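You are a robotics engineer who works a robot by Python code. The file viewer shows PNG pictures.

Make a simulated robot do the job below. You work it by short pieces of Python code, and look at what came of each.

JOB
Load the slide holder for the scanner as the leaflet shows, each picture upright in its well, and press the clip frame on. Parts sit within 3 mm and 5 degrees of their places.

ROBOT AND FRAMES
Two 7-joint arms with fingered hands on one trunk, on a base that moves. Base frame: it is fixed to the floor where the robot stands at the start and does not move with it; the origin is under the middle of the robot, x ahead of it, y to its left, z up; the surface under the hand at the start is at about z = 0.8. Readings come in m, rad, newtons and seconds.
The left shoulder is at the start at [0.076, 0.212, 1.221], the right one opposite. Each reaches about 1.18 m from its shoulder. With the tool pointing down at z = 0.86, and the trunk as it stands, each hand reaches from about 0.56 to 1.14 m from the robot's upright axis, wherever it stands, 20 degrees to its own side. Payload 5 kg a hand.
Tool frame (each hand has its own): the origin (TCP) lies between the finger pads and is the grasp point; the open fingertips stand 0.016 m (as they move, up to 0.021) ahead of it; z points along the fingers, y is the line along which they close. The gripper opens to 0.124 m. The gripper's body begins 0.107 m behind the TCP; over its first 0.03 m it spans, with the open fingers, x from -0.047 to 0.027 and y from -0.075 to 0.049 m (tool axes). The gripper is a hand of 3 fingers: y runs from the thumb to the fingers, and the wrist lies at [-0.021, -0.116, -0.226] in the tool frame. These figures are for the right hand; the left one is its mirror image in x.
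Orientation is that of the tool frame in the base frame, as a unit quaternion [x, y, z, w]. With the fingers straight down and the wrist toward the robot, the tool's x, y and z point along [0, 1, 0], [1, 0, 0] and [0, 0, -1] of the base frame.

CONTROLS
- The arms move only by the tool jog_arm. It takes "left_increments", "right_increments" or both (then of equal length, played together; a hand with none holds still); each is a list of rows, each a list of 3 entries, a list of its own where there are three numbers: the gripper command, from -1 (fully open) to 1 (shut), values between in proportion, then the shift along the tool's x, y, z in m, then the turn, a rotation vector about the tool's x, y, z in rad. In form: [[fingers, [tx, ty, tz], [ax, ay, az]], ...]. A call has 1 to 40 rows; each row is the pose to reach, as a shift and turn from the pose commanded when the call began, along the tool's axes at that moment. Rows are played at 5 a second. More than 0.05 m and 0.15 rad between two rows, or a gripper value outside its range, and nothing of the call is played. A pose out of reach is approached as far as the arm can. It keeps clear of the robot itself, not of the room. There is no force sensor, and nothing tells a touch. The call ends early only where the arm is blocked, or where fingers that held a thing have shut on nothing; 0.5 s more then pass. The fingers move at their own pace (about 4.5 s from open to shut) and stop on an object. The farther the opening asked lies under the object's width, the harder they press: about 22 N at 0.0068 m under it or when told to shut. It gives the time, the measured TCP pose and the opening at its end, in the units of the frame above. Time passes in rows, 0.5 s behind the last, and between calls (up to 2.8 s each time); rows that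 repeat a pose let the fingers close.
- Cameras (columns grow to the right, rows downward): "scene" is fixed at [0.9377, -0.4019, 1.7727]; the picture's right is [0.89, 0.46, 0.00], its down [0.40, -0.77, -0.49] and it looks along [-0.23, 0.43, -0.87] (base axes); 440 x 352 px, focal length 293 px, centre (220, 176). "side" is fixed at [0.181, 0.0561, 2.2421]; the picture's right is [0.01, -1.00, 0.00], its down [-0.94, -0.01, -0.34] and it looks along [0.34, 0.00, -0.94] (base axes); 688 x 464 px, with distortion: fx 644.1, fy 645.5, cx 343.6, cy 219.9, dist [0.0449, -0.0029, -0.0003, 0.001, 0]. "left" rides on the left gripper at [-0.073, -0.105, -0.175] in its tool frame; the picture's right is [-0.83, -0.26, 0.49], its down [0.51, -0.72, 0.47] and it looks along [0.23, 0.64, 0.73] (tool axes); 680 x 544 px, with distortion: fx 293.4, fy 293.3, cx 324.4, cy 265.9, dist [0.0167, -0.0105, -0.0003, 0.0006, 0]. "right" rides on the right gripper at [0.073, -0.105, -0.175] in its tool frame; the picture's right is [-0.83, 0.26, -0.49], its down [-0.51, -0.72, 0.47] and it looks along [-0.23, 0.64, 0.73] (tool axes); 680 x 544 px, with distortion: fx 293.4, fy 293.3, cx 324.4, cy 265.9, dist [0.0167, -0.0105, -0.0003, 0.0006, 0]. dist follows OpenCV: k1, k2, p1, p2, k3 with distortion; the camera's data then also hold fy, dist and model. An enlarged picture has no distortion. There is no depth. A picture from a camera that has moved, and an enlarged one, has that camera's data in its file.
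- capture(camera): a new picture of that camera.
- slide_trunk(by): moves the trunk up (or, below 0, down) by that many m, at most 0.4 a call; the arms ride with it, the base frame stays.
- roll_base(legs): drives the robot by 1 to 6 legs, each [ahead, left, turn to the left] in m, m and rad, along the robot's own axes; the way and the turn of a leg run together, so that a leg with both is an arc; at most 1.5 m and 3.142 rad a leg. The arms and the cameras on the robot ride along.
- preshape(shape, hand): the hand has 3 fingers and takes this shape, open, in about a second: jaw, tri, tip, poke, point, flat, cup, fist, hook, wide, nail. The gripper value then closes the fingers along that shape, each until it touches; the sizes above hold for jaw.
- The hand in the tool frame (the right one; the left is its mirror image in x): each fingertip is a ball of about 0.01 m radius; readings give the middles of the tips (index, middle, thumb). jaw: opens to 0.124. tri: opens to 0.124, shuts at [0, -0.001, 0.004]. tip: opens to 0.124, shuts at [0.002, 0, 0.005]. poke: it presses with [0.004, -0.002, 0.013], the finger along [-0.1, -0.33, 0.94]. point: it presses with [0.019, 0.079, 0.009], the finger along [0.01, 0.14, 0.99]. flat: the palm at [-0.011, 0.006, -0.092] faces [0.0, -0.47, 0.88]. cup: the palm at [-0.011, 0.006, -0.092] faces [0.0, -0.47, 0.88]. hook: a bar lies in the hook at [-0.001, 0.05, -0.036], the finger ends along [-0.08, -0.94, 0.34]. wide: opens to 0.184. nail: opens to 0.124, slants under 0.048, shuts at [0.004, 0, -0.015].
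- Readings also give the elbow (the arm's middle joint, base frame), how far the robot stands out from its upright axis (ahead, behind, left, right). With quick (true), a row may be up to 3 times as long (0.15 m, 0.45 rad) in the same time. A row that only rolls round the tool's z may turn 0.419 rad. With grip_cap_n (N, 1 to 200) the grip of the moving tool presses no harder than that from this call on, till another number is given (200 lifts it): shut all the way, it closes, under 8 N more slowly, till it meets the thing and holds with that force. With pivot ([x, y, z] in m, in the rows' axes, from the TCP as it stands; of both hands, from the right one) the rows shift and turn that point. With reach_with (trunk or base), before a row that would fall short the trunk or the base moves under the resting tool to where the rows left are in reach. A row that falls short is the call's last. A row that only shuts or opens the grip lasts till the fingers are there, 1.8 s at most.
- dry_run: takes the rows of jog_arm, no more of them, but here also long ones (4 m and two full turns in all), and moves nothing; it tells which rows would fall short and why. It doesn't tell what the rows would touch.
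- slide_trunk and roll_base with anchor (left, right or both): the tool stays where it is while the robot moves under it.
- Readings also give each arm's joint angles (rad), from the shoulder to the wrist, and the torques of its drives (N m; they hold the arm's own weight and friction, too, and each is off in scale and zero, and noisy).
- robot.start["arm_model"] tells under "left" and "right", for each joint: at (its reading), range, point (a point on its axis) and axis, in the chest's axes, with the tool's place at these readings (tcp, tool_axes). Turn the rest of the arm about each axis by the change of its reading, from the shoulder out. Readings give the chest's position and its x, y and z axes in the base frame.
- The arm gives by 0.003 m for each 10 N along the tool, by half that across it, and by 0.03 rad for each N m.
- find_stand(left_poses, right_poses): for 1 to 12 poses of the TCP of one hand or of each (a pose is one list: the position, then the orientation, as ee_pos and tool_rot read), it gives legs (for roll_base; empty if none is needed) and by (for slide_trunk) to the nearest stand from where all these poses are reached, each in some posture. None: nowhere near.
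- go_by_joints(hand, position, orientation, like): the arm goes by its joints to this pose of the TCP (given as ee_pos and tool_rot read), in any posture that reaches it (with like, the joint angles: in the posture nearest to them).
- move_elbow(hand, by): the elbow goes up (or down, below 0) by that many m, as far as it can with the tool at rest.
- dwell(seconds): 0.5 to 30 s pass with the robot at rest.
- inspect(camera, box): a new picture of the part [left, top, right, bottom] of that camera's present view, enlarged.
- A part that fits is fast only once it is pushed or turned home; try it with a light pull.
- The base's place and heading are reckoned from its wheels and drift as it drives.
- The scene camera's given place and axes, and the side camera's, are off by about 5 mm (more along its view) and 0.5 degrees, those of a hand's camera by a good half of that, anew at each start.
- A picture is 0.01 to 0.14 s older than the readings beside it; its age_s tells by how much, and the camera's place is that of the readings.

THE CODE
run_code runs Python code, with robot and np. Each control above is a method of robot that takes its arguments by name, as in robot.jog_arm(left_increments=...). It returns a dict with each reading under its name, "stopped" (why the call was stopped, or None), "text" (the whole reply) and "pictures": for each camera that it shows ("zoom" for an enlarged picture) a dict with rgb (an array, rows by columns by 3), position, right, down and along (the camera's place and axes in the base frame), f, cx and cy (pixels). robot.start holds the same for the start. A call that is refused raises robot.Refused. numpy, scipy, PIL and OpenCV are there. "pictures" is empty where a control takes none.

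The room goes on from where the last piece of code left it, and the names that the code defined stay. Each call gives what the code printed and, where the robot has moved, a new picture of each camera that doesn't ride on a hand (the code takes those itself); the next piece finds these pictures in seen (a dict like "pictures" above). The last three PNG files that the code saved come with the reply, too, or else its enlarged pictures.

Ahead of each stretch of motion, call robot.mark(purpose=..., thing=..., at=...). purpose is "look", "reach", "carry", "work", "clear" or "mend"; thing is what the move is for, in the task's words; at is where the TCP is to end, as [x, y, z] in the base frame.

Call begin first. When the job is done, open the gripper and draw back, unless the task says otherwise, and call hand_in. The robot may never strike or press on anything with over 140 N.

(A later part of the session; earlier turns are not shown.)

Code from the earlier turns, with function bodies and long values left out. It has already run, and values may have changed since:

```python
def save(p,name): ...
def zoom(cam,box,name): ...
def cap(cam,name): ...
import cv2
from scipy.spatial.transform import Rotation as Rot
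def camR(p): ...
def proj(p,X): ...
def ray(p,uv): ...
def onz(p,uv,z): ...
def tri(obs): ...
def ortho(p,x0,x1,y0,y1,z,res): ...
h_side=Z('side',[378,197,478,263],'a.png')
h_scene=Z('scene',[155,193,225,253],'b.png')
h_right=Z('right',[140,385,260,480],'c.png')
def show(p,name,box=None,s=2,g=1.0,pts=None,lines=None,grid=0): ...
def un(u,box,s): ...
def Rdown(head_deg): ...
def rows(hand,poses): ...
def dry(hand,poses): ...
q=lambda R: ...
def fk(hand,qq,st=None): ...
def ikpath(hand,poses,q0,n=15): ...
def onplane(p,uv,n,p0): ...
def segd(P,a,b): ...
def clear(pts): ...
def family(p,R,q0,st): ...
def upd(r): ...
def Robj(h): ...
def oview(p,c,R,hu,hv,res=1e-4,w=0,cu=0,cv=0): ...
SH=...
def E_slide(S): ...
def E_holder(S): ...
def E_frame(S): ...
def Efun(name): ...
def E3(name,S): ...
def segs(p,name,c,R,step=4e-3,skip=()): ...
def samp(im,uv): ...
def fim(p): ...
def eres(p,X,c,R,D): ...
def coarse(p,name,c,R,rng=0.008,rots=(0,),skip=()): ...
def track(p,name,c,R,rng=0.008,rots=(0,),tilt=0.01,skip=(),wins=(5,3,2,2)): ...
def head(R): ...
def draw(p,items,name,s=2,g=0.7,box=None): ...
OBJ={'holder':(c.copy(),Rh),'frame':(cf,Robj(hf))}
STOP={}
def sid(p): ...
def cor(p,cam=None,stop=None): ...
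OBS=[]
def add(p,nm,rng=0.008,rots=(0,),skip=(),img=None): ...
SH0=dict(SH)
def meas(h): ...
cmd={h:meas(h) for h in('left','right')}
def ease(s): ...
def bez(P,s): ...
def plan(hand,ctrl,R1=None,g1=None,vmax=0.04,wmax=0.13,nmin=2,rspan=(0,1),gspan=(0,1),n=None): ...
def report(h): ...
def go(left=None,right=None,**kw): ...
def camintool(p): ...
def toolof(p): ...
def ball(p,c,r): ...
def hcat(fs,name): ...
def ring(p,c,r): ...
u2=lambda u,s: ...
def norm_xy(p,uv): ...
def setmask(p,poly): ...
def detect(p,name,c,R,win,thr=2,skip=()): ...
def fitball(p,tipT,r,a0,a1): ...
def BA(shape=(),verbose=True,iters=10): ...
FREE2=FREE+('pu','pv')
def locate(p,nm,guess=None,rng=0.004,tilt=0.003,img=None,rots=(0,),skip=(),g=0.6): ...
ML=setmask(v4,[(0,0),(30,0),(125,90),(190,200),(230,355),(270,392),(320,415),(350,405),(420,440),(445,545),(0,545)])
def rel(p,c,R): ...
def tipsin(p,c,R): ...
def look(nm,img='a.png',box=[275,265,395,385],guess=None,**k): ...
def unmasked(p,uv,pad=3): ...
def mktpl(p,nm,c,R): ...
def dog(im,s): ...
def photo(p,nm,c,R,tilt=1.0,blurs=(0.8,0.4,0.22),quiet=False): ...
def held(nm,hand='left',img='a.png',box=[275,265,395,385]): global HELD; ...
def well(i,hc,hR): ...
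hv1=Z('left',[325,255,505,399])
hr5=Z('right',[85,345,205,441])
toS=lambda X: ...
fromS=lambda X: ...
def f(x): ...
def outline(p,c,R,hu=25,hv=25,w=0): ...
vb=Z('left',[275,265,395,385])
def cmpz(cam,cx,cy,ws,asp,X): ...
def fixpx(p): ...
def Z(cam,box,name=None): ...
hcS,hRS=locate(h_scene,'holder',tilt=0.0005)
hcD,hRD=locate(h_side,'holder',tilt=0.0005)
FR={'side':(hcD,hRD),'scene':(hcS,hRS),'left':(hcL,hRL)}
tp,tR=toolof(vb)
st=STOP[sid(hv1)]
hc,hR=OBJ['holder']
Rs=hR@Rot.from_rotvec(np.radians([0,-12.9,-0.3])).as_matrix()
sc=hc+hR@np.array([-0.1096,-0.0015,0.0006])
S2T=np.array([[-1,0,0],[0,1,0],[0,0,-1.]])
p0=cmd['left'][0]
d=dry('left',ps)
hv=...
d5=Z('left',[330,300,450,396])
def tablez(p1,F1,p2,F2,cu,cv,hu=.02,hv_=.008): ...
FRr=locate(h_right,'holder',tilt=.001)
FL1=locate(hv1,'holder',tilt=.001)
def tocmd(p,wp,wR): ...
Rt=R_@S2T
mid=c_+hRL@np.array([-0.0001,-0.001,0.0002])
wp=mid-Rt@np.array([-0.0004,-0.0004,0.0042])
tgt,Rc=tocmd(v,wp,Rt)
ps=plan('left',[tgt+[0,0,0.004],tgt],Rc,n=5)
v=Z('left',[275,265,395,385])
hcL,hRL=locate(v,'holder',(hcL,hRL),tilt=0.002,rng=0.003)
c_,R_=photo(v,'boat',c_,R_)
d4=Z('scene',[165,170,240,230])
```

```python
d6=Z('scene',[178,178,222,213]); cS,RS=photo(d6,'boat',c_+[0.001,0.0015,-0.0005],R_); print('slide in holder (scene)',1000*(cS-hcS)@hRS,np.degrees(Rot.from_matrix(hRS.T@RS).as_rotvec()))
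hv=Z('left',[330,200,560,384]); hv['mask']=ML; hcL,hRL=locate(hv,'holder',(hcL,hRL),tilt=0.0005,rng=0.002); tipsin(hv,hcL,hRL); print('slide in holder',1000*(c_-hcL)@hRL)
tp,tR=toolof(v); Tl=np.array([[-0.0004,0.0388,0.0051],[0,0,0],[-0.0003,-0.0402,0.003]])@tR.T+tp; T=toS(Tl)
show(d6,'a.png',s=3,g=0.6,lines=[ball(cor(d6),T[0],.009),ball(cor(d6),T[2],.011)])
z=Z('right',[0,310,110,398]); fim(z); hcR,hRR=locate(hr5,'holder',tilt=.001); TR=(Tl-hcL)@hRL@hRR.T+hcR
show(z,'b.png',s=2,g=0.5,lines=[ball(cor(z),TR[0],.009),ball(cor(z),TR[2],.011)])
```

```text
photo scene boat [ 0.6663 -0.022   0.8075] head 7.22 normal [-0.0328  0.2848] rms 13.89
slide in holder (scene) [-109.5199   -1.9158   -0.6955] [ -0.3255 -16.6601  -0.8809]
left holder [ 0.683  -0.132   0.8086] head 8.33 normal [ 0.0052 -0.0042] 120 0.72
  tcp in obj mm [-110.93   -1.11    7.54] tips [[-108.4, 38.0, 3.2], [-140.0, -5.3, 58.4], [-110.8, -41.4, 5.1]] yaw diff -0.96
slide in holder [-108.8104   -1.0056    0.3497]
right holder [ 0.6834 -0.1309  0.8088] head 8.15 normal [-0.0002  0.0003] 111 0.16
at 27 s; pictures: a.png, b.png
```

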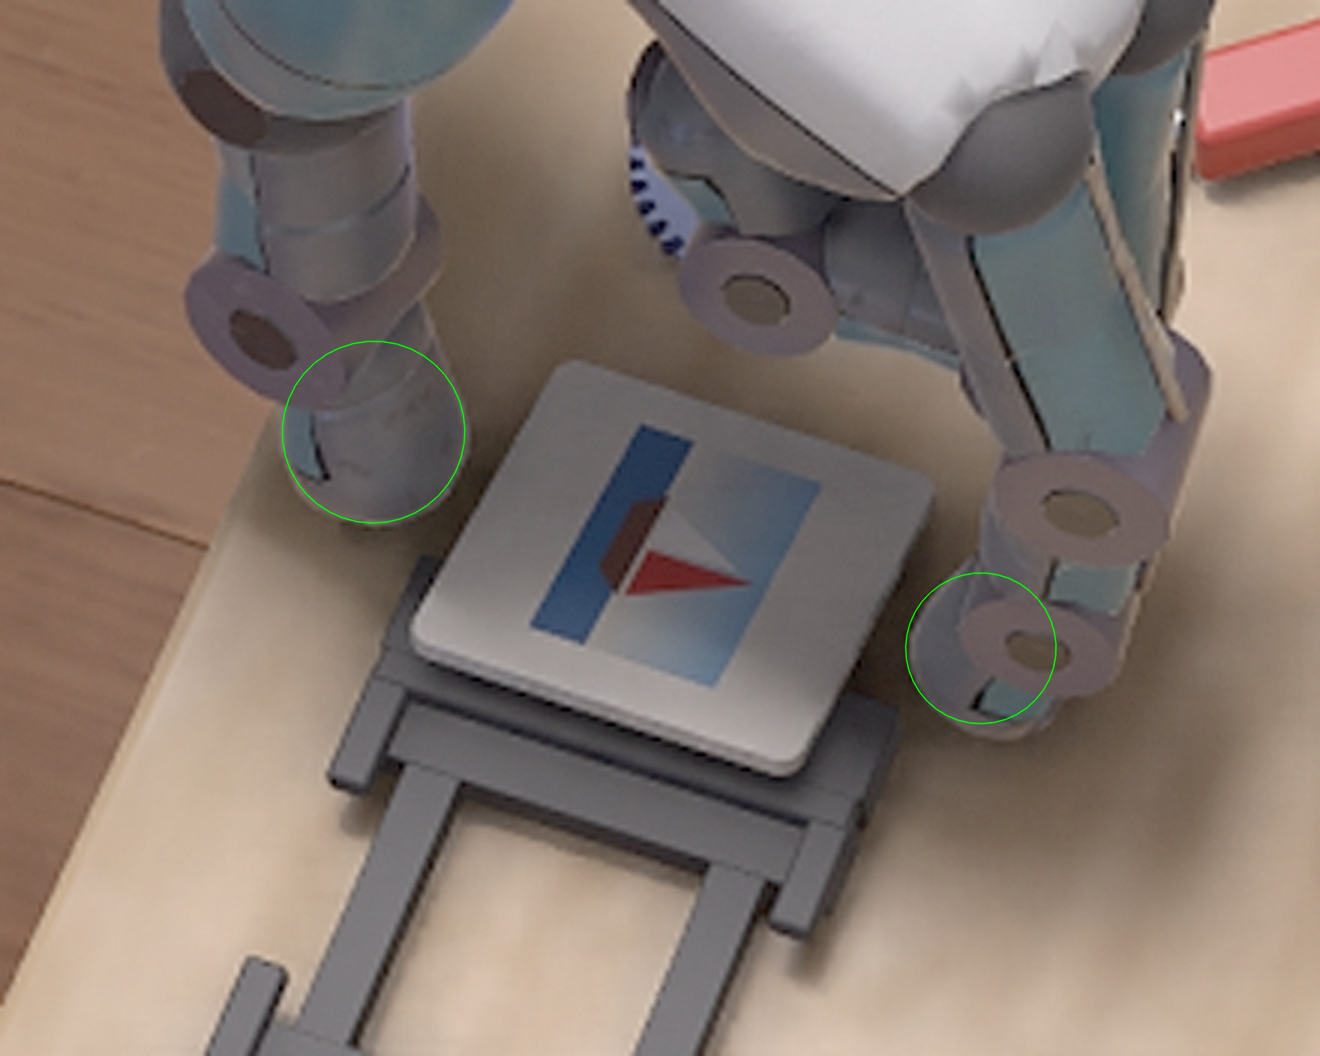

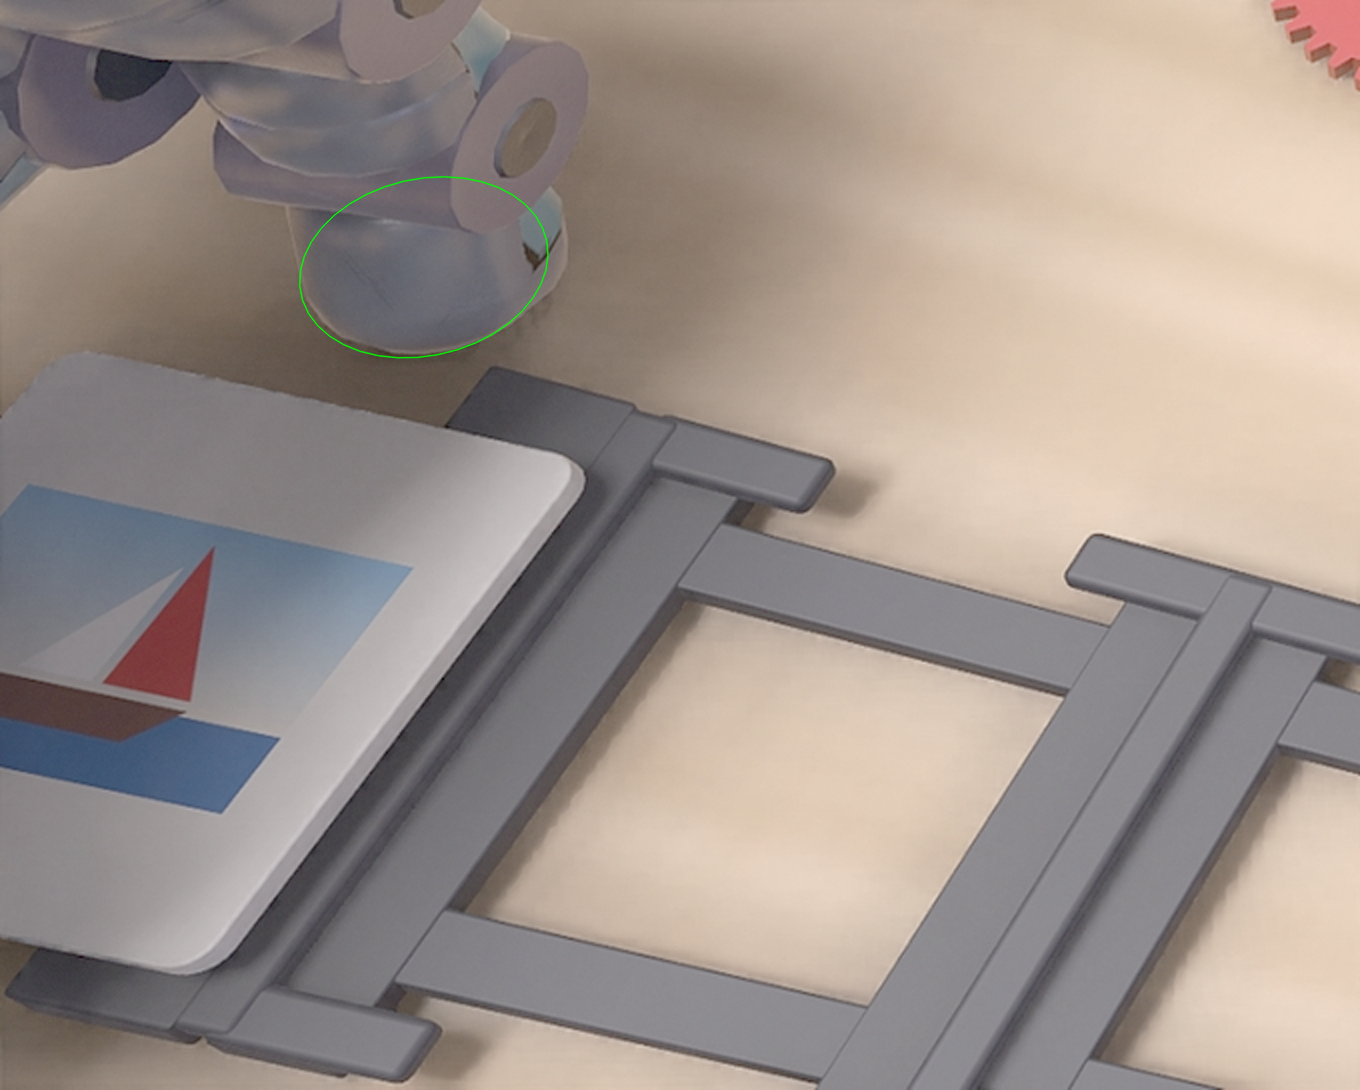

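```python
p0,R0=cmd['left']; tgt=p0+hRL@np.array([0.0012,0.0003,0.0026])
ps=[(0.05,p0+[0,0,0.0022],R0),(0.12,tgt,R0),(0.26,tgt,R0)]
r=go(left=ps,grip_cap_n=2.5)
HELD=rel(v,c_,R_); v,c_,R_=held('boat')
hcL,hRL=locate(v,'holder',(hcL,hRL),tilt=0.002,rng=0.003); print('slide in holder',1000*(c_-hcL)@hRL,np.degrees(Rot.from_matrix(hRL.T@R_).as_rotvec()))
d4=Z('scene',[165,170,240,230]); show(d4,'b.png',[110,40,330,260],s=4,g=0.6)
```

```text
left t 28.3 pos [ 0.6679 -0.0235  0.8173] err mm [ 0.6 -0.7  1.5] rot err mrad [ 0.6  2.2 -0.5] w 0.0452 tips [[-0.0006, 0.0329, 0.0048], [0.0127, -0.0037, -0.0627], [0.0001, -0.0349, 0.004]] elbow [0.2042, 0.2228, 0.7994] q [0.714, 0.41, -0.257, 2.142, 0.374, -1.499, 0.705] tq [24.32, 6.94, 6.7, 10.03, -0.31, 0.67, 0.14] chest [0.0588, -0.1715, 1.2311]
photo left boat [ 0.6669 -0.0231  0.808 ] head 7.98 normal [-0.0405  0.2898] rms 6.02
  tcp in obj mm [ 2.18 -0.7   7.95] tips [[3.2, 32.2, 3.1], [-10.8, -4.2, 70.6], [1.7, -35.6, 4.0]] yaw diff -0.63
left holder [ 0.6816 -0.1315  0.8075] head 8.19 normal [ 0.0088 -0.0064] 29 1.05
slide in holder [-109.3714    0.8679   -0.3405] [  0.4031 -17.4489  -0.2677]
at 28 s; pictures: scene, side, a.png, b.png
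```

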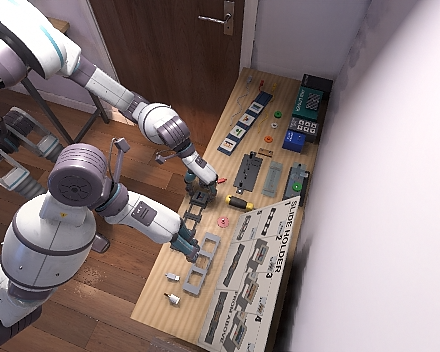

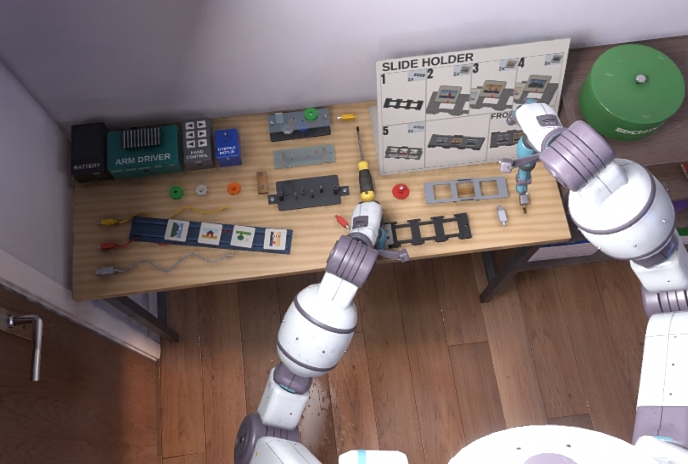

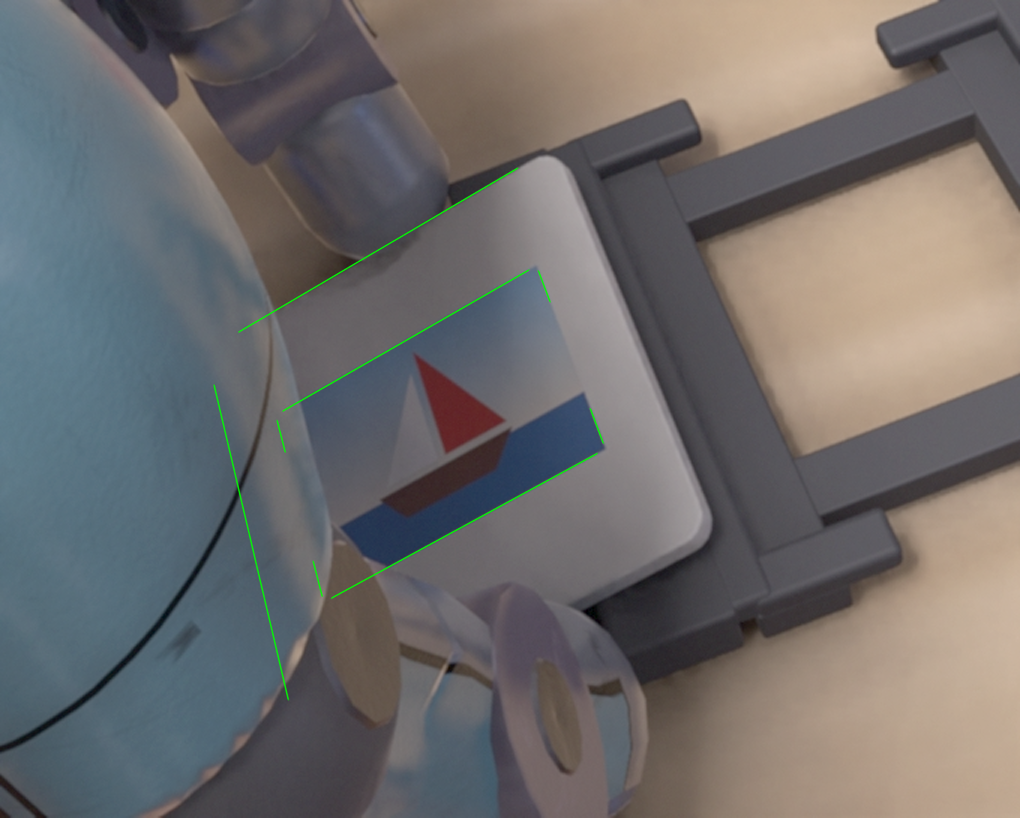

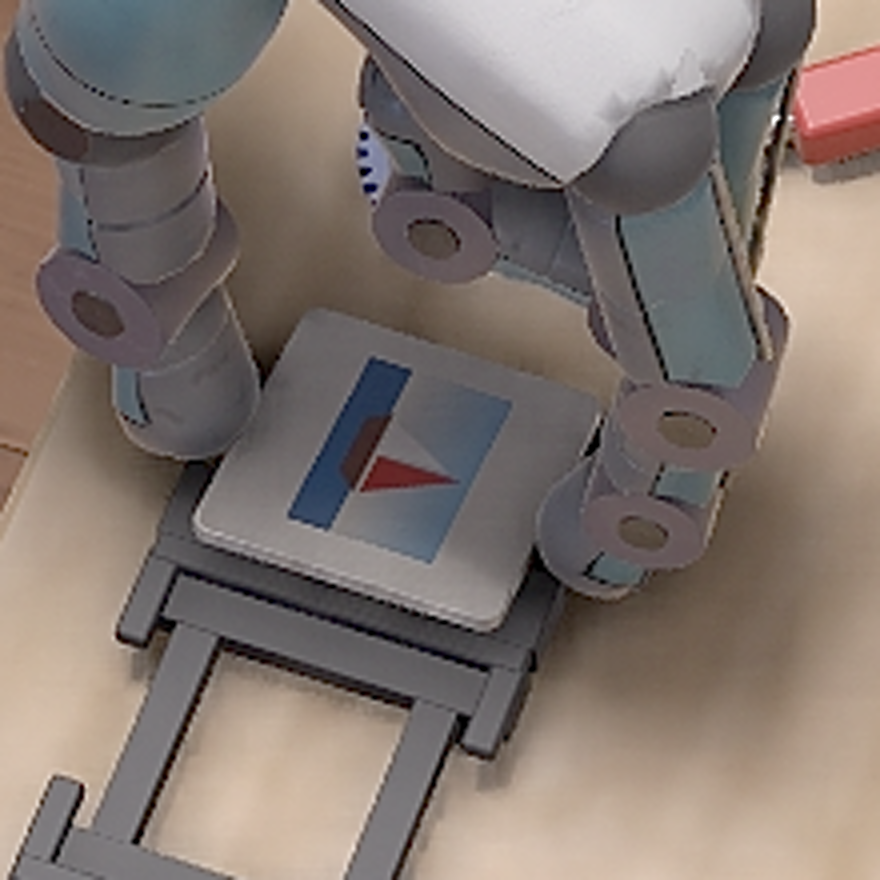

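```python
def peredge(p,nm,c,R,D):
    e=eres(cor(p),E3(nm,SH),c,R,D); E=Efun(nm)(SH); ppm=p['f']/np.linalg.norm(c-p['position'])/1000
    print([(E[i][0],E[i][2],int(k),round(float(np.mean(e[(D[:,0]==i)])/ppm),2)) for i,k in sorted({(int(a),int(b)) for a,b in D[:,:2]}) if abs(np.mean(e[(D[:,0]==i)])/ppm)>.08])
hv3=Z('left',[330,190,580,390]); hv3['mask']=ML
for p in (hv,hv3):
    t=track(cor(p),'holder',hcL,hRL,rng=0.003,tilt=1,wins=(6,4,3,3)); print(t[0],head(t[1]),t[1][:2,2],t[3].std())
draw(cor(hv3),[('holder',*t[:3])],'a.png')
hr6=Z('right',[0,320,200,480]); t=track(cor(hr6),'holder',hcR,hRR,rng=0.003,tilt=1); print(t[0],head(t[1]),t[1][:2,2],t[3].std())
hs=Z('side',[375,190,492,268]); t=track(cor(hs),'holder',hcD,hRD,rng=0.003,tilt=1); print(t[0],head(t[1]),t[1][:2,2],t[3].std())
tp,tR=toolof(hv3); print(1000*Rot.from_matrix(tR@cmd['left'][1].T).as_rotvec(),1000*(tp-cmd['left'][0]))
```

```text
[ 0.6831 -0.1321  0.8084] 8.224805706650818 [ 0.0027 -0.0003] 0.8339829592490619
[ 0.6823 -0.1316  0.8069] 8.273950772513373 [0.001  0.0019] 0.7157345103778662
[ 0.683  -0.1314  0.8095] 8.326490873433297 [0.0089 0.0068] 0.30990631437384203
[ 0.6827 -0.1304  0.8093] 8.401022514886128 [-0.0061 -0.0026] 0.277805542115308
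[ 0.8316  3.8462 -0.2366] [-1.1189 -0.2371  0.4676]
at 28 s; pictures: a.png
```

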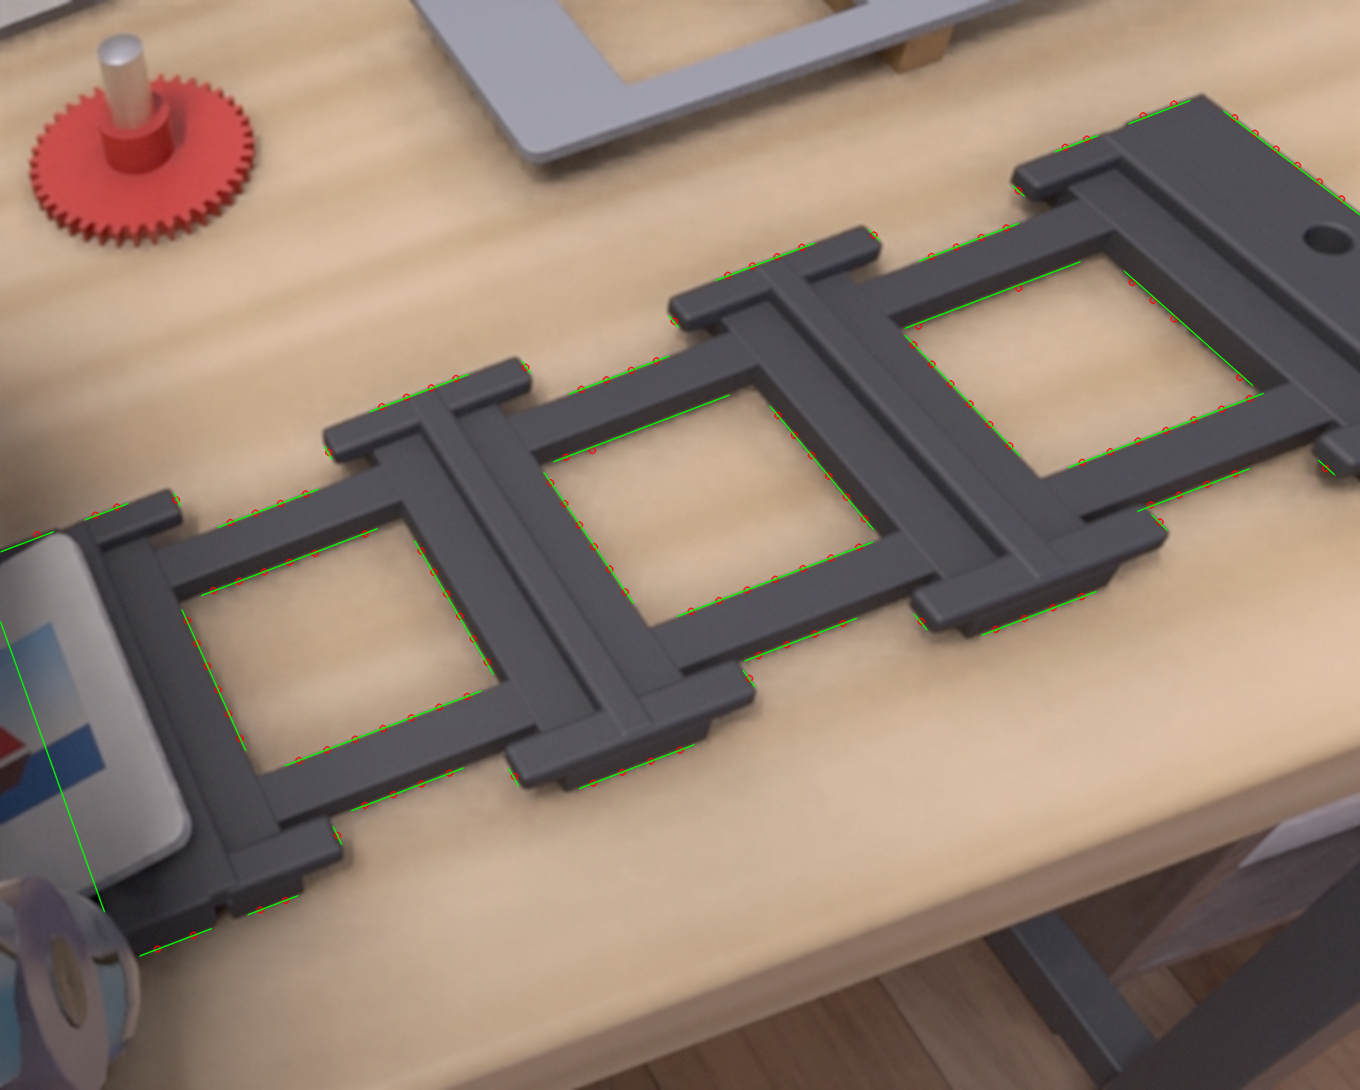

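```python
SH0.update(hh=8.6,hbt=5.8,hd=2.8)
def addw(p,nm,guess=None):
    pc=cor(p); cc,RR,D,e=track(pc,nm,*(guess or OBJ[nm]),rng=0.004,tilt=1); D=detect(pc,nm,cc,RR,4); OBS.append((p,nm,D))
hp_=[o[0] for o in OBS if o[1]=='holder']+[hv]
for it in range(2):
    OBS[:]=[o for o in OBS if o[1]!='holder']
    for p in hp_: addw(p,'holder')
    BA(FREE2,verbose=it)
for p,nm,D in OBS:
    if nm=='holder':
        t=track(cor(p),nm,*OBJ[nm],rng=0.003,tilt=1); print(p['cam'],t[0],'%.2f'%head(t[1]),t[1][:2,2],'%.2f'%t[3].std()); peredge(p,nm,t[0],t[1],D)
```

```text
cost 543.3 step 0.003
cost 542.7 step 0.0
side [-0.6  5.3  3.2  5.1 -1.7  2.2] +- [1.3 1.9 0.7 1.2 0.9 1. ]
scene [-2.1 -0.8  2.8  3.8  5.6  0.7] +- [1.8 1.5 0.7 1.3 1.5 1.3]
left [ 0.9  2.3 -1.7  1.7  0.  -2.5] +- [0.2 0.3 0.7 0.9 0.8 0.9]
right [-3.1  4.  -3.4  5.7 -2.5  4.1] +- [0.7 0.9 0.9 1.5 1.2 1.3]
boat [ 0.6784  0.5304  0.8147 87.5254] +- [0.3 0.4 0.6]
frame [ 0.7847 -0.2248  0.8113  5.5282] +- [0.6 0.4 0.6]
holder [ 0.683  -0.1308  0.8089  8.0827] +- [0.6 0.4 0.6]
house [ 0.6662  0.3785  0.8147 -6.4758] +- [0.2 0.4 0.6]
lh [  0.6544   0.2259   0.8148 -92.5069] +- [0.3 0.3 0.6]
mnt [  0.6733   0.4568   0.8147 -96.4774] +- [0.3 0.4 0.6]
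tree [  0.6601   0.3017   0.8148 172.5304] +- [0.3 0.3 0.6]
left [ 0.6673 -0.0227  0.8159] [ 0.5  1.3 -0.1  0.5 -0.2 -0.8]
left [0.6757 0.32   1.0345] [-0.3 -0.4  0.2  0.1  0.1  0.6]
left [ 0.6763 -0.0589  0.8448] [ 0.7  0.6 -0.1 -0.2 -0.2  1.2]
left [0.6763 0.4921 1.035 ] [-0.5 -1.9  0.1 -0.5  0.   0.5]
left [0.6778 0.5323 0.8261] [ 0.3 -0.6  1.   0.1 -0.1 -0.8]
left [0.6799 0.5312 0.8214] [ 0.2  0.8  0.3 -0.1 -0.   0.1]
left [0.6914 0.531  0.8556] [-0.  -0.6 -1.2 -0.3  0.1 -0. ]
right [ 0.7316 -0.099   1.1187] [ 0.9 -1.3  0.6 -0.3  0.3  0. ]
right [ 0.7326 -0.2691  1.1194] [ 0.1  0.7 -0.4  0.5 -0.2 -0. ]
{'s': 24.86, 'hwu': 17.96, 'hwv': 16.0, 'hb': 22.99, 'hl': 99.1, 'hw': 30.97, 'hd': 2.7, 'hh': 7.9, 'hg': 12.04, 'hbt': 4.99, 'fu': 21.07, 'fv': 19.13, 'fl': 97.85, 'fw': 26.87, 'pu': 17.97, 'pv': 11.96}
side [ 0.683  -0.1309  0.8089] 8.09 [-0.0056 -0.001 ] 0.14
[((np.float64(-73.96025610548587), -12), (1, 0), 0, -1.01), ((np.float64(-17.960256105485865), -12), (1, 0), 0, -1.31), ((np.float64(38.03974389451413), -12), (1, 0), 0, -1.29), ((np.float64(-43.96469226816106), -27.2), (-1, 0), 1, -0.11), ((np.float64(-68.03530773183894), 27.2), (1, 0), 0, 0.08), ((np.float64(-43.96469226816106), 27.2), (-1, 0), 1, 0.13), ((np.float64(12.035307731838945), -27.2), (-1, 0), 1, -0.09), ((np.float64(12.035307731838945), 27.2), (-1, 0), 1, 0.09), ((-97, np.float64(30.969330256223984)), (0, 1), 0, 0.17), ((87, np.float64(30.969330256223984)), (0, 1), 0, 0.17)]
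scene [ 0.6829 -0.1307  0.8084] 8.06 [ 0.0036 -0.0011] 0.09
[((np.float64(68.03530773183894), -27.2), (-1, 0), 0, 0.09), ((-97, np.float64(-30.969330256223984)), (0, -1), 0, -0.14), ((87, np.float64(-30.969330256223984)), (0, -1), 0, -0.16), ((np.float64(99.10194650170584), -27), (1, 0), 1, 0.08), ((-97, np.float64(30.969330256223984)), (0, 1), 1, -0.08)]
right [ 0.6823 -0.1295  0.8082] 8.09 [ 0.002  -0.0016] 0.19
[((np.float64(-43.96469226816106), -27.2), (-1, 0), 1, -0.17), ((np.float64(-43.96469226816106), 27.2), (-1, 0), 1, 0.11), ((np.float64(-12.035307731838945), -27.2), (1, 0), 0, -0.1), ((-97, np.float64(30.969330256223984)), (0, 1), 0, 0.11), ((-82, np.float64(30.969330256223984)), (0, 1), 0, -0.13), ((-36, np.float64(30.969330256223984)), (0, 1), 0, -0.11)]
right [ 0.6829 -0.1316  0.8092] 8.09 [0.0003 0.0003] 0.16
[((-97, np.float64(30.969330256223984)), (0, 1), 0, 0.14), ((-82, np.float64(30.969330256223984)), (0, 1), 0, -0.15), ((-36, np.float64(30.969330256223984)), (0, 1), 0, -0.15)]
right [ 0.6828 -0.1316  0.8094] 8.08 [0.0014 0.0035] 0.18
[((np.float64(43.96469226816106), -27.2), (1, 0), 1, 0.09), ((np.float64(68.03530773183894), -27.2), (-1, 0), 1, -0.11), ((np.float64(43.96469226816106), 27.2), (1, 0), 1, -0.09), ((-36, np.float64(30.969330256223984)), (0, 1), 0, -0.12), ((20, np.float64(30.969330256223984)), (0, 1), 0, -0.14), ((75, np.float64(30.969330256223984)), (0, 1), 0, -0.16), ((87, np.float64(30.969330256223984)), (0, 1), 0, 0.11)]
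left [ 0.6823 -0.1314  0.8088] 8.02 [-0.0018 -0.0021] 0.20
[((np.float64(-73.96025610548587), -12), (1, 0), 1, 0.09), ((42.0, np.float64(15.995407630602438)), (0, -1), 1, -0.16), ((np.float64(-68.03530773183894), 27.2), (1, 0), 1, 0.09)]
left [ 0.6823 -0.1314  0.8087] 7.98 [-0.0006  0.0022] 0.25
[((42.0, np.float64(15.995407630602438)), (0, -1), 1, -0.36), ((87, np.float64(30.969330256223984)), (0, 1), 0, 0.27)]
left [ 0.6826 -0.1321  0.809 ] 8.15 [ 0.0021 -0.0001] 0.75
[((np.float64(-73.96025610548587), -12), (1, 0), 0, -0.13), ((-70.0, np.float64(15.995407630602438)), (0, -1), 1, -0.37), ((np.float64(-38.03974389451413), -12), (-1, 0), 1, -0.08), ((np.float64(-17.960256105485865), -12), (1, 0), 0, 0.08), ((-14.0, np.float64(15.995407630602438)), (0, -1), 1, -0.48), ((48.0, np.float64(-22.988238987064385)), (0, -1), 1, 0.08), ((42.0, np.float64(15.995407630602438)), (0, -1), 1, -0.42), ((np.float64(73.96025610548587), -12), (-1, 0), 1, 0.37), ((np.float64(-68.03530773183894), 27.2), (1, 0), 0, 0.14), ((np.float64(-43.96469226816106), 27.2), (-1, 0), 1, -0.11), ((np.float64(12.035307731838945), 27.2), (-1, 0), 1, -0.14), ((np.float64(43.96469226816106), 27.2), (1, 0), 0, -0.11), ((np.float64(68.03530773183894), 27.2), (-1, 0), 1, -0.17), ((-97, np.float64(-30.969330256223984)), (0, -1), 1, 0.08), ((-97, np.float64(30.969330256223984)), (0, 1), 0, 0.32), ((20, np.float64(30.969330256223984)), (0, 1), 0, 0.09), ((75, np.float64(30.969330256223984)), (0, 1), 0, 0.12), ((87, np.float64(30.969330256223984)), (0, 1), 0, 0.42)]
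at 28 s; pictures: none, as the robot has not moved
```

```python
SH['he']=SH0['he']=0.7
def E_holder(S):
    E=[]; d=-S['hd']; H=-S['hh']; B=d-S['hbt']
    for i in(-1,0,1):
        c=i*S['hp']; a,b=S['hwu'],S['hwv']
        for s in(-1,1):
            E+=[((c-14,s*b),(c+14,s*b),(0,-s),d,B if s<0 else None),((c+s*a,-12),(c+s*a,12),(-s,0),d,H),((c-8,s*S['hb']),(c+8,s*S['hb']),(0,s),d,B)]
    for i in(-1,0,1):
        c=i*S['hp']
        for s in(-1,1):
            for t in(-1,1): E+=[((c+t*S['hg'],s*27.2),(c+t*S['hg'],s*29.8),(-t,0),0,d)]
    for s in(-1,1):
        E+=[((s*S['hl'],-27),(s*S['hl'],27),(s,0),S['he'],H)]
        for u0,u1 in((-97,-87),(-82,-75),(-36,-20),(20,36),(75,82),(87,97)): E+=[((u0,s*S['hw']),(u1,s*S['hw']),(0,s),S['he'] if abs(u0+u1)>180 else 0,H)]
    return E
OBS[:]=[o for o in OBS if o[1]!='holder']
for p in hp_: add(p,'holder',0.003)
BA(FREE2+('he',),2); print({k:round(float(x),2) for k,x in SH.items()})
hcL,hRL=locate(hv3,'holder',(hcL,hRL),tilt=0.001); c_,R_=photo(v,'boat',c_,R_); HELD=rel(v,c_,R_)
def toolfor(c,R): Rt=R@HELD[1].T; return c-Rt@HELD[0],Rt
Rw=Robj(head(hRL))
tgt,Rc=tocmd(v,*toolfor(well(0,hcL,Rw)+[0,0,0.0085],Rw)); p0,R0=cmd['left']; print(tgt,tgt-p0,Rc[:,2])
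rv=Rot.from_matrix(R0.T@Rc).as_rotvec(); dz=tgt[2]-p0[2]
ps=[(0.26,p0+np.r_[(tgt-p0)[:2]*a,h],R0@Rot.from_rotvec(rv*b).as_matrix()) for a,h,b in[(0,.003,0),(.03,.008,.12),(.2,.011,.35),(.5,.012,.62),(.8,.011,.86),(.97,dz+.0007,.98),(1,dz,1)]]
robot.mark(purpose='carry',thing='sailboat slide',at=list(map(float,tgt-[0,0,0.008])))
r=go(left=ps)
v,c_,R_=held('boat')
hv=Z('left',[325,200,545,376]); hv['mask']=ML; hcL,hRL=locate(hv,'holder',(hcL,hRL),tilt=0.001,img='b.png',skip=range(6))
def inwell(i,c_,R_,hc,hR): print('slide in well',1000*(c_-well(i,hc,hR))@hR,np.degrees(Rot.from_matrix(hR.T@R_).as_rotvec()))
inwell(0,c_,R_,hcL,hRL)
```

```text
side holder [ 0.2 -0.1 -0.8] 8.10 150 0.12
   scene holder [-0.2  0.2 -0.8] 8.10 168 0.11
   right holder [-0.7  1.3 -0.9] 8.08 111 0.18
   right holder [-0.2 -0.7 -0. ] 8.07 89 0.22
   right holder [-0.2 -0.8  0.2] 8.09 97 0.16
   left holder [-0.8 -0.6 -0.1] 8.03 88 0.18
   left holder [-0.7 -0.7 -0.3] 8.08 71 0.41
   left holder [-0.4 -1.3  0.1] 8.19 118 0.30
cost 314.3 step 0.004
side [-0.9  4.9  3.3  4.8 -1.6  2.3] +- [1.3 1.8 0.7 1.2 0.9 1. ]
scene [-2.  -0.9  2.8  3.7  5.4  0.9] +- [1.8 1.5 0.7 1.2 1.5 1.3]
left [ 0.8  2.2 -1.7  1.3  0.5 -2.3] +- [0.2 0.3 0.7 0.9 0.8 0.9]
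right [-3.   3.9 -3.4  5.4 -2.6  4.2] +- [0.7 0.8 0.9 1.5 1.2 1.3]
boat [ 0.6784  0.5303  0.8148 87.5138] +- [0.3 0.4 0.6]
frame [ 0.7845 -0.2248  0.8114  5.5188] +- [0.6 0.4 0.6]
holder [ 0.6829 -0.1307  0.809   8.0751] +- [0.6 0.4 0.6]
house [ 0.6661  0.3785  0.8148 -6.4858] +- [0.2 0.3 0.6]
lh [  0.6543   0.226    0.8149 -92.5146] +- [0.3 0.3 0.6]
mnt [  0.6732   0.4567   0.8148 -96.4877] +- [0.3 0.4 0.6]
tree [  0.66     0.3017   0.8149 172.5218] +- [0.3 0.3 0.6]
{'s': 24.86, 'pu': 17.96, 'pv': 11.95, 'st': 3.0, 'hp': 56.0, 'hwu': 17.96, 'hwv': 15.98, 'hb': 23.0, 'hl': 98.99, 'hw': 30.96, 'hd': 2.67, 'hh': 7.85, 'hg': 12.03, 'hbt': 4.84, 'fu': 21.07, 'fv': 19.13, 'fl': 97.84, 'fw': 26.86, 'ft': 2.0, 'fp': 56.0, 'tu': 16.0, 'tv': 27.0, 'tv2': 24.0, 'th': 8.0, 'he': 0.54}
left holder [ 0.6817 -0.1316  0.8077] head 8.30 normal [ 0.001  -0.0019] 126 0.27
photo left boat [ 0.6664 -0.0231  0.8087] head 7.87 normal [-0.0395  0.2904] rms 6.03
[ 0.6748 -0.078   0.823 ] [ 0.0075 -0.0552  0.0072] [ 0.004  -0.0048 -1.    ]
left t 30.1 pos [ 0.6758 -0.0796  0.8232] err mm [ 1.  -1.6  0.2] rot err mrad [ 3.5  2.5 -5.7] w 0.0457 tips [[-0.0006, 0.0329, 0.0048], [0.0123, -0.0031, -0.058], [-0.0003, -0.0342, 0.0022]] elbow [0.281, 0.1835, 0.8125] q [0.899, 0.339, -0.534, 2.094, 0.094, -1.751, 0.723] tq [29.13, 1.41, 7.7, 10.8, -0.8, 0.91, 0.39] chest [0.0591, -0.1714, 1.2307]
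photo left boat [ 0.6752 -0.0764  0.8145] head 7.78 normal [0.0221 0.0158] rms 5.56
  tcp in obj mm [ 2.46 -1.05  7.71] tips [[3.2, 32.0, 3.7], [-9.2, -5.5, 65.7], [2.6, -35.2, 4.7]] yaw diff -0.24
left holder [ 0.6831 -0.1311  0.8079] head 8.29 normal [ 0.001  -0.0023] 94 0.21
slide in well [0.7157 0.1056 6.4439] [-1.3411 -0.8535 -0.5071]
at 30 s; pictures: scene, side, a.png, b.png
```

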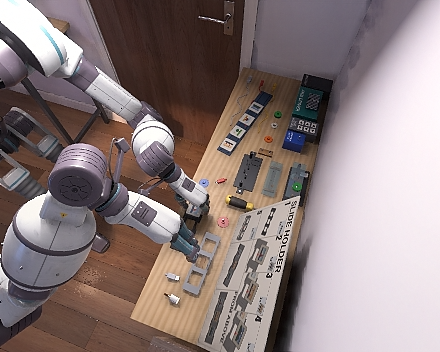

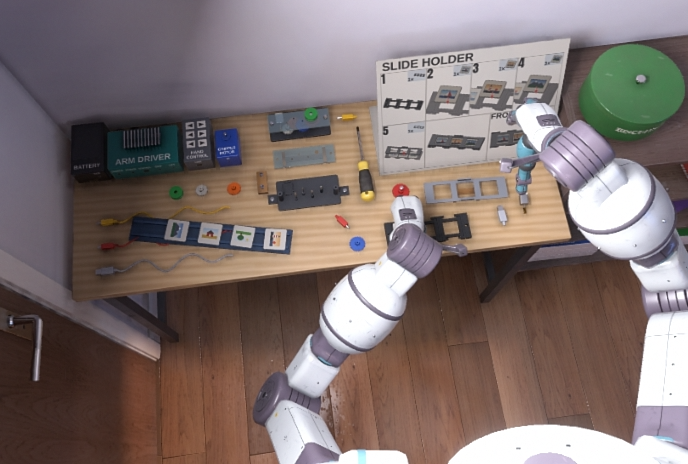

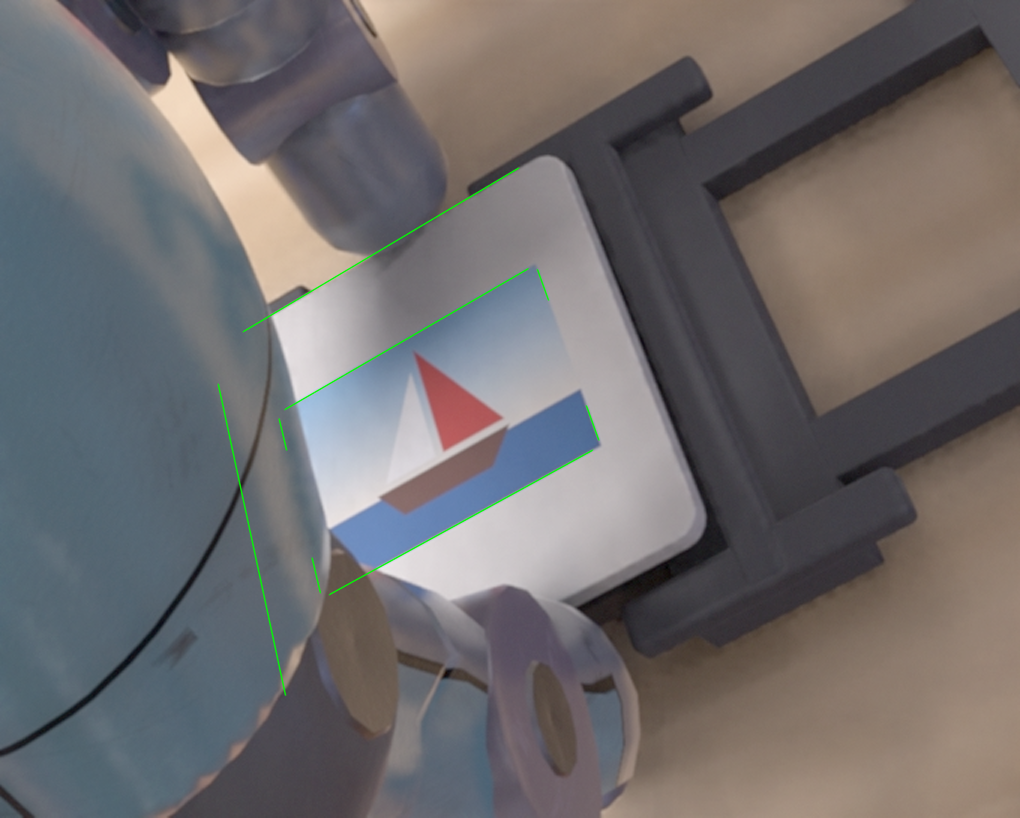

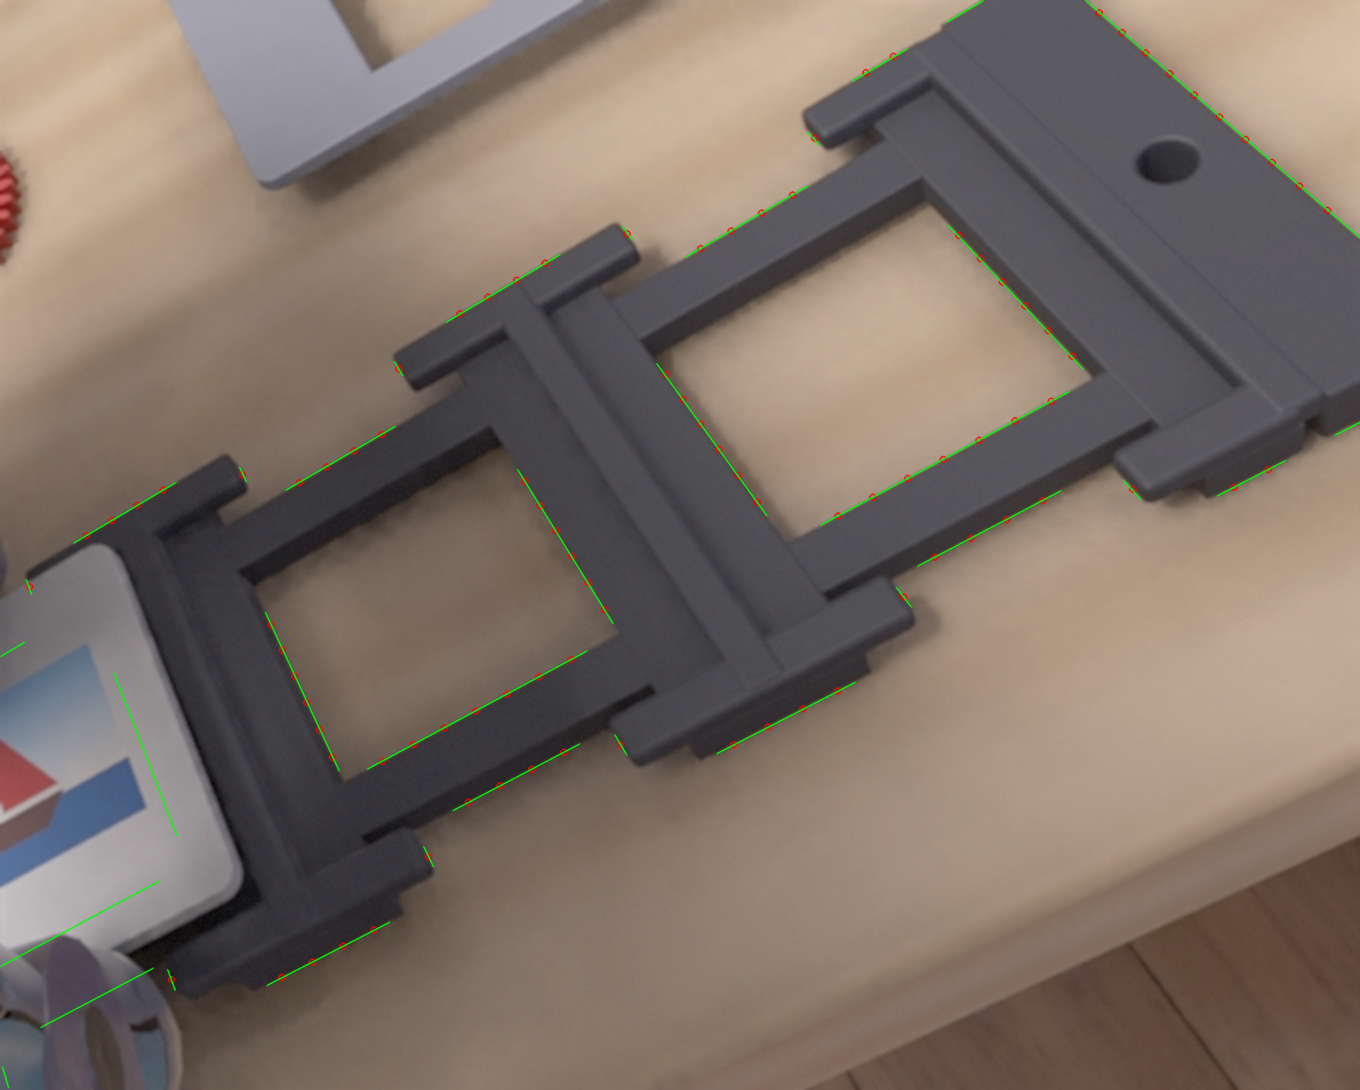

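```python
def placecmd(v,i,c_,R_,hc,hR,w=0.0006,du=0,dv=0):
    tp,tR=toolof(v); dR=Rot.from_euler('z',head(hR)-head(R_),degrees=True).as_matrix()
    return tocmd(v,well(i,hc,hR)+hR@np.array([du,dv,w])+dR@(tp-c_),dR@tR)
tgt,Rc=placecmd(v,0,c_,R_,hcL,hRL,du=-0.0001); p0,R0=cmd['left']
ps=[(0.26,np.r_[tgt[:2],p0[2]+(tgt[2]-p0[2])*a],Rc) for a in(.2,.6,1)]
r=go(left=ps)
v,c_,R_=held('boat')
hv=Z('left',[325,200,545,376]); hv['mask']=ML; hcL,hRL=locate(hv,'holder',(hcL,hRL),tilt=0.001,skip=range(6)); inwell(0,c_,R_,hcL,hRL)
d4=Z('scene',[165,180,240,240]); show(d4,'b.png',[60,40,330,260],s=4,g=0.6)
```

```text
left t 31.2 pos [ 0.6761 -0.0787  0.8184] err mm [ 1.5 -1.5  1.3] rot err mrad [ 0.6  2.3 -4.7] w 0.0457 tips [[-0.0006, 0.0329, 0.0048], [0.0123, -0.0031, -0.058], [-0.0003, -0.0341, 0.0046]] elbow [0.2787, 0.1838, 0.8111] q [0.89, 0.34, -0.534, 2.089, 0.086, -1.742, 0.73] tq [30.7, 0.37, 7.27, 10.76, -0.83, 0.73, 0.29] chest [0.0591, -0.1715, 1.2307]
photo left boat [ 0.6746 -0.0752  0.8101] head 8.22 normal [0.0185 0.0044] rms 5.41
  tcp in obj mm [ 2.23 -0.98  7.63] tips [[2.9, 32.0, 3.5], [-10.2, -5.1, 65.5], [2.4, -35.0, 2.4]] yaw diff -0.21
left holder [ 0.6823 -0.1313  0.8091] head 8.32 normal [ 0.0011 -0.0023] 91 0.22
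slide in well [-0.6313  0.5357  0.819 ] [-1.0413 -0.2383 -0.0953]
at 31 s; pictures: scene, side, a.png, b.png
```

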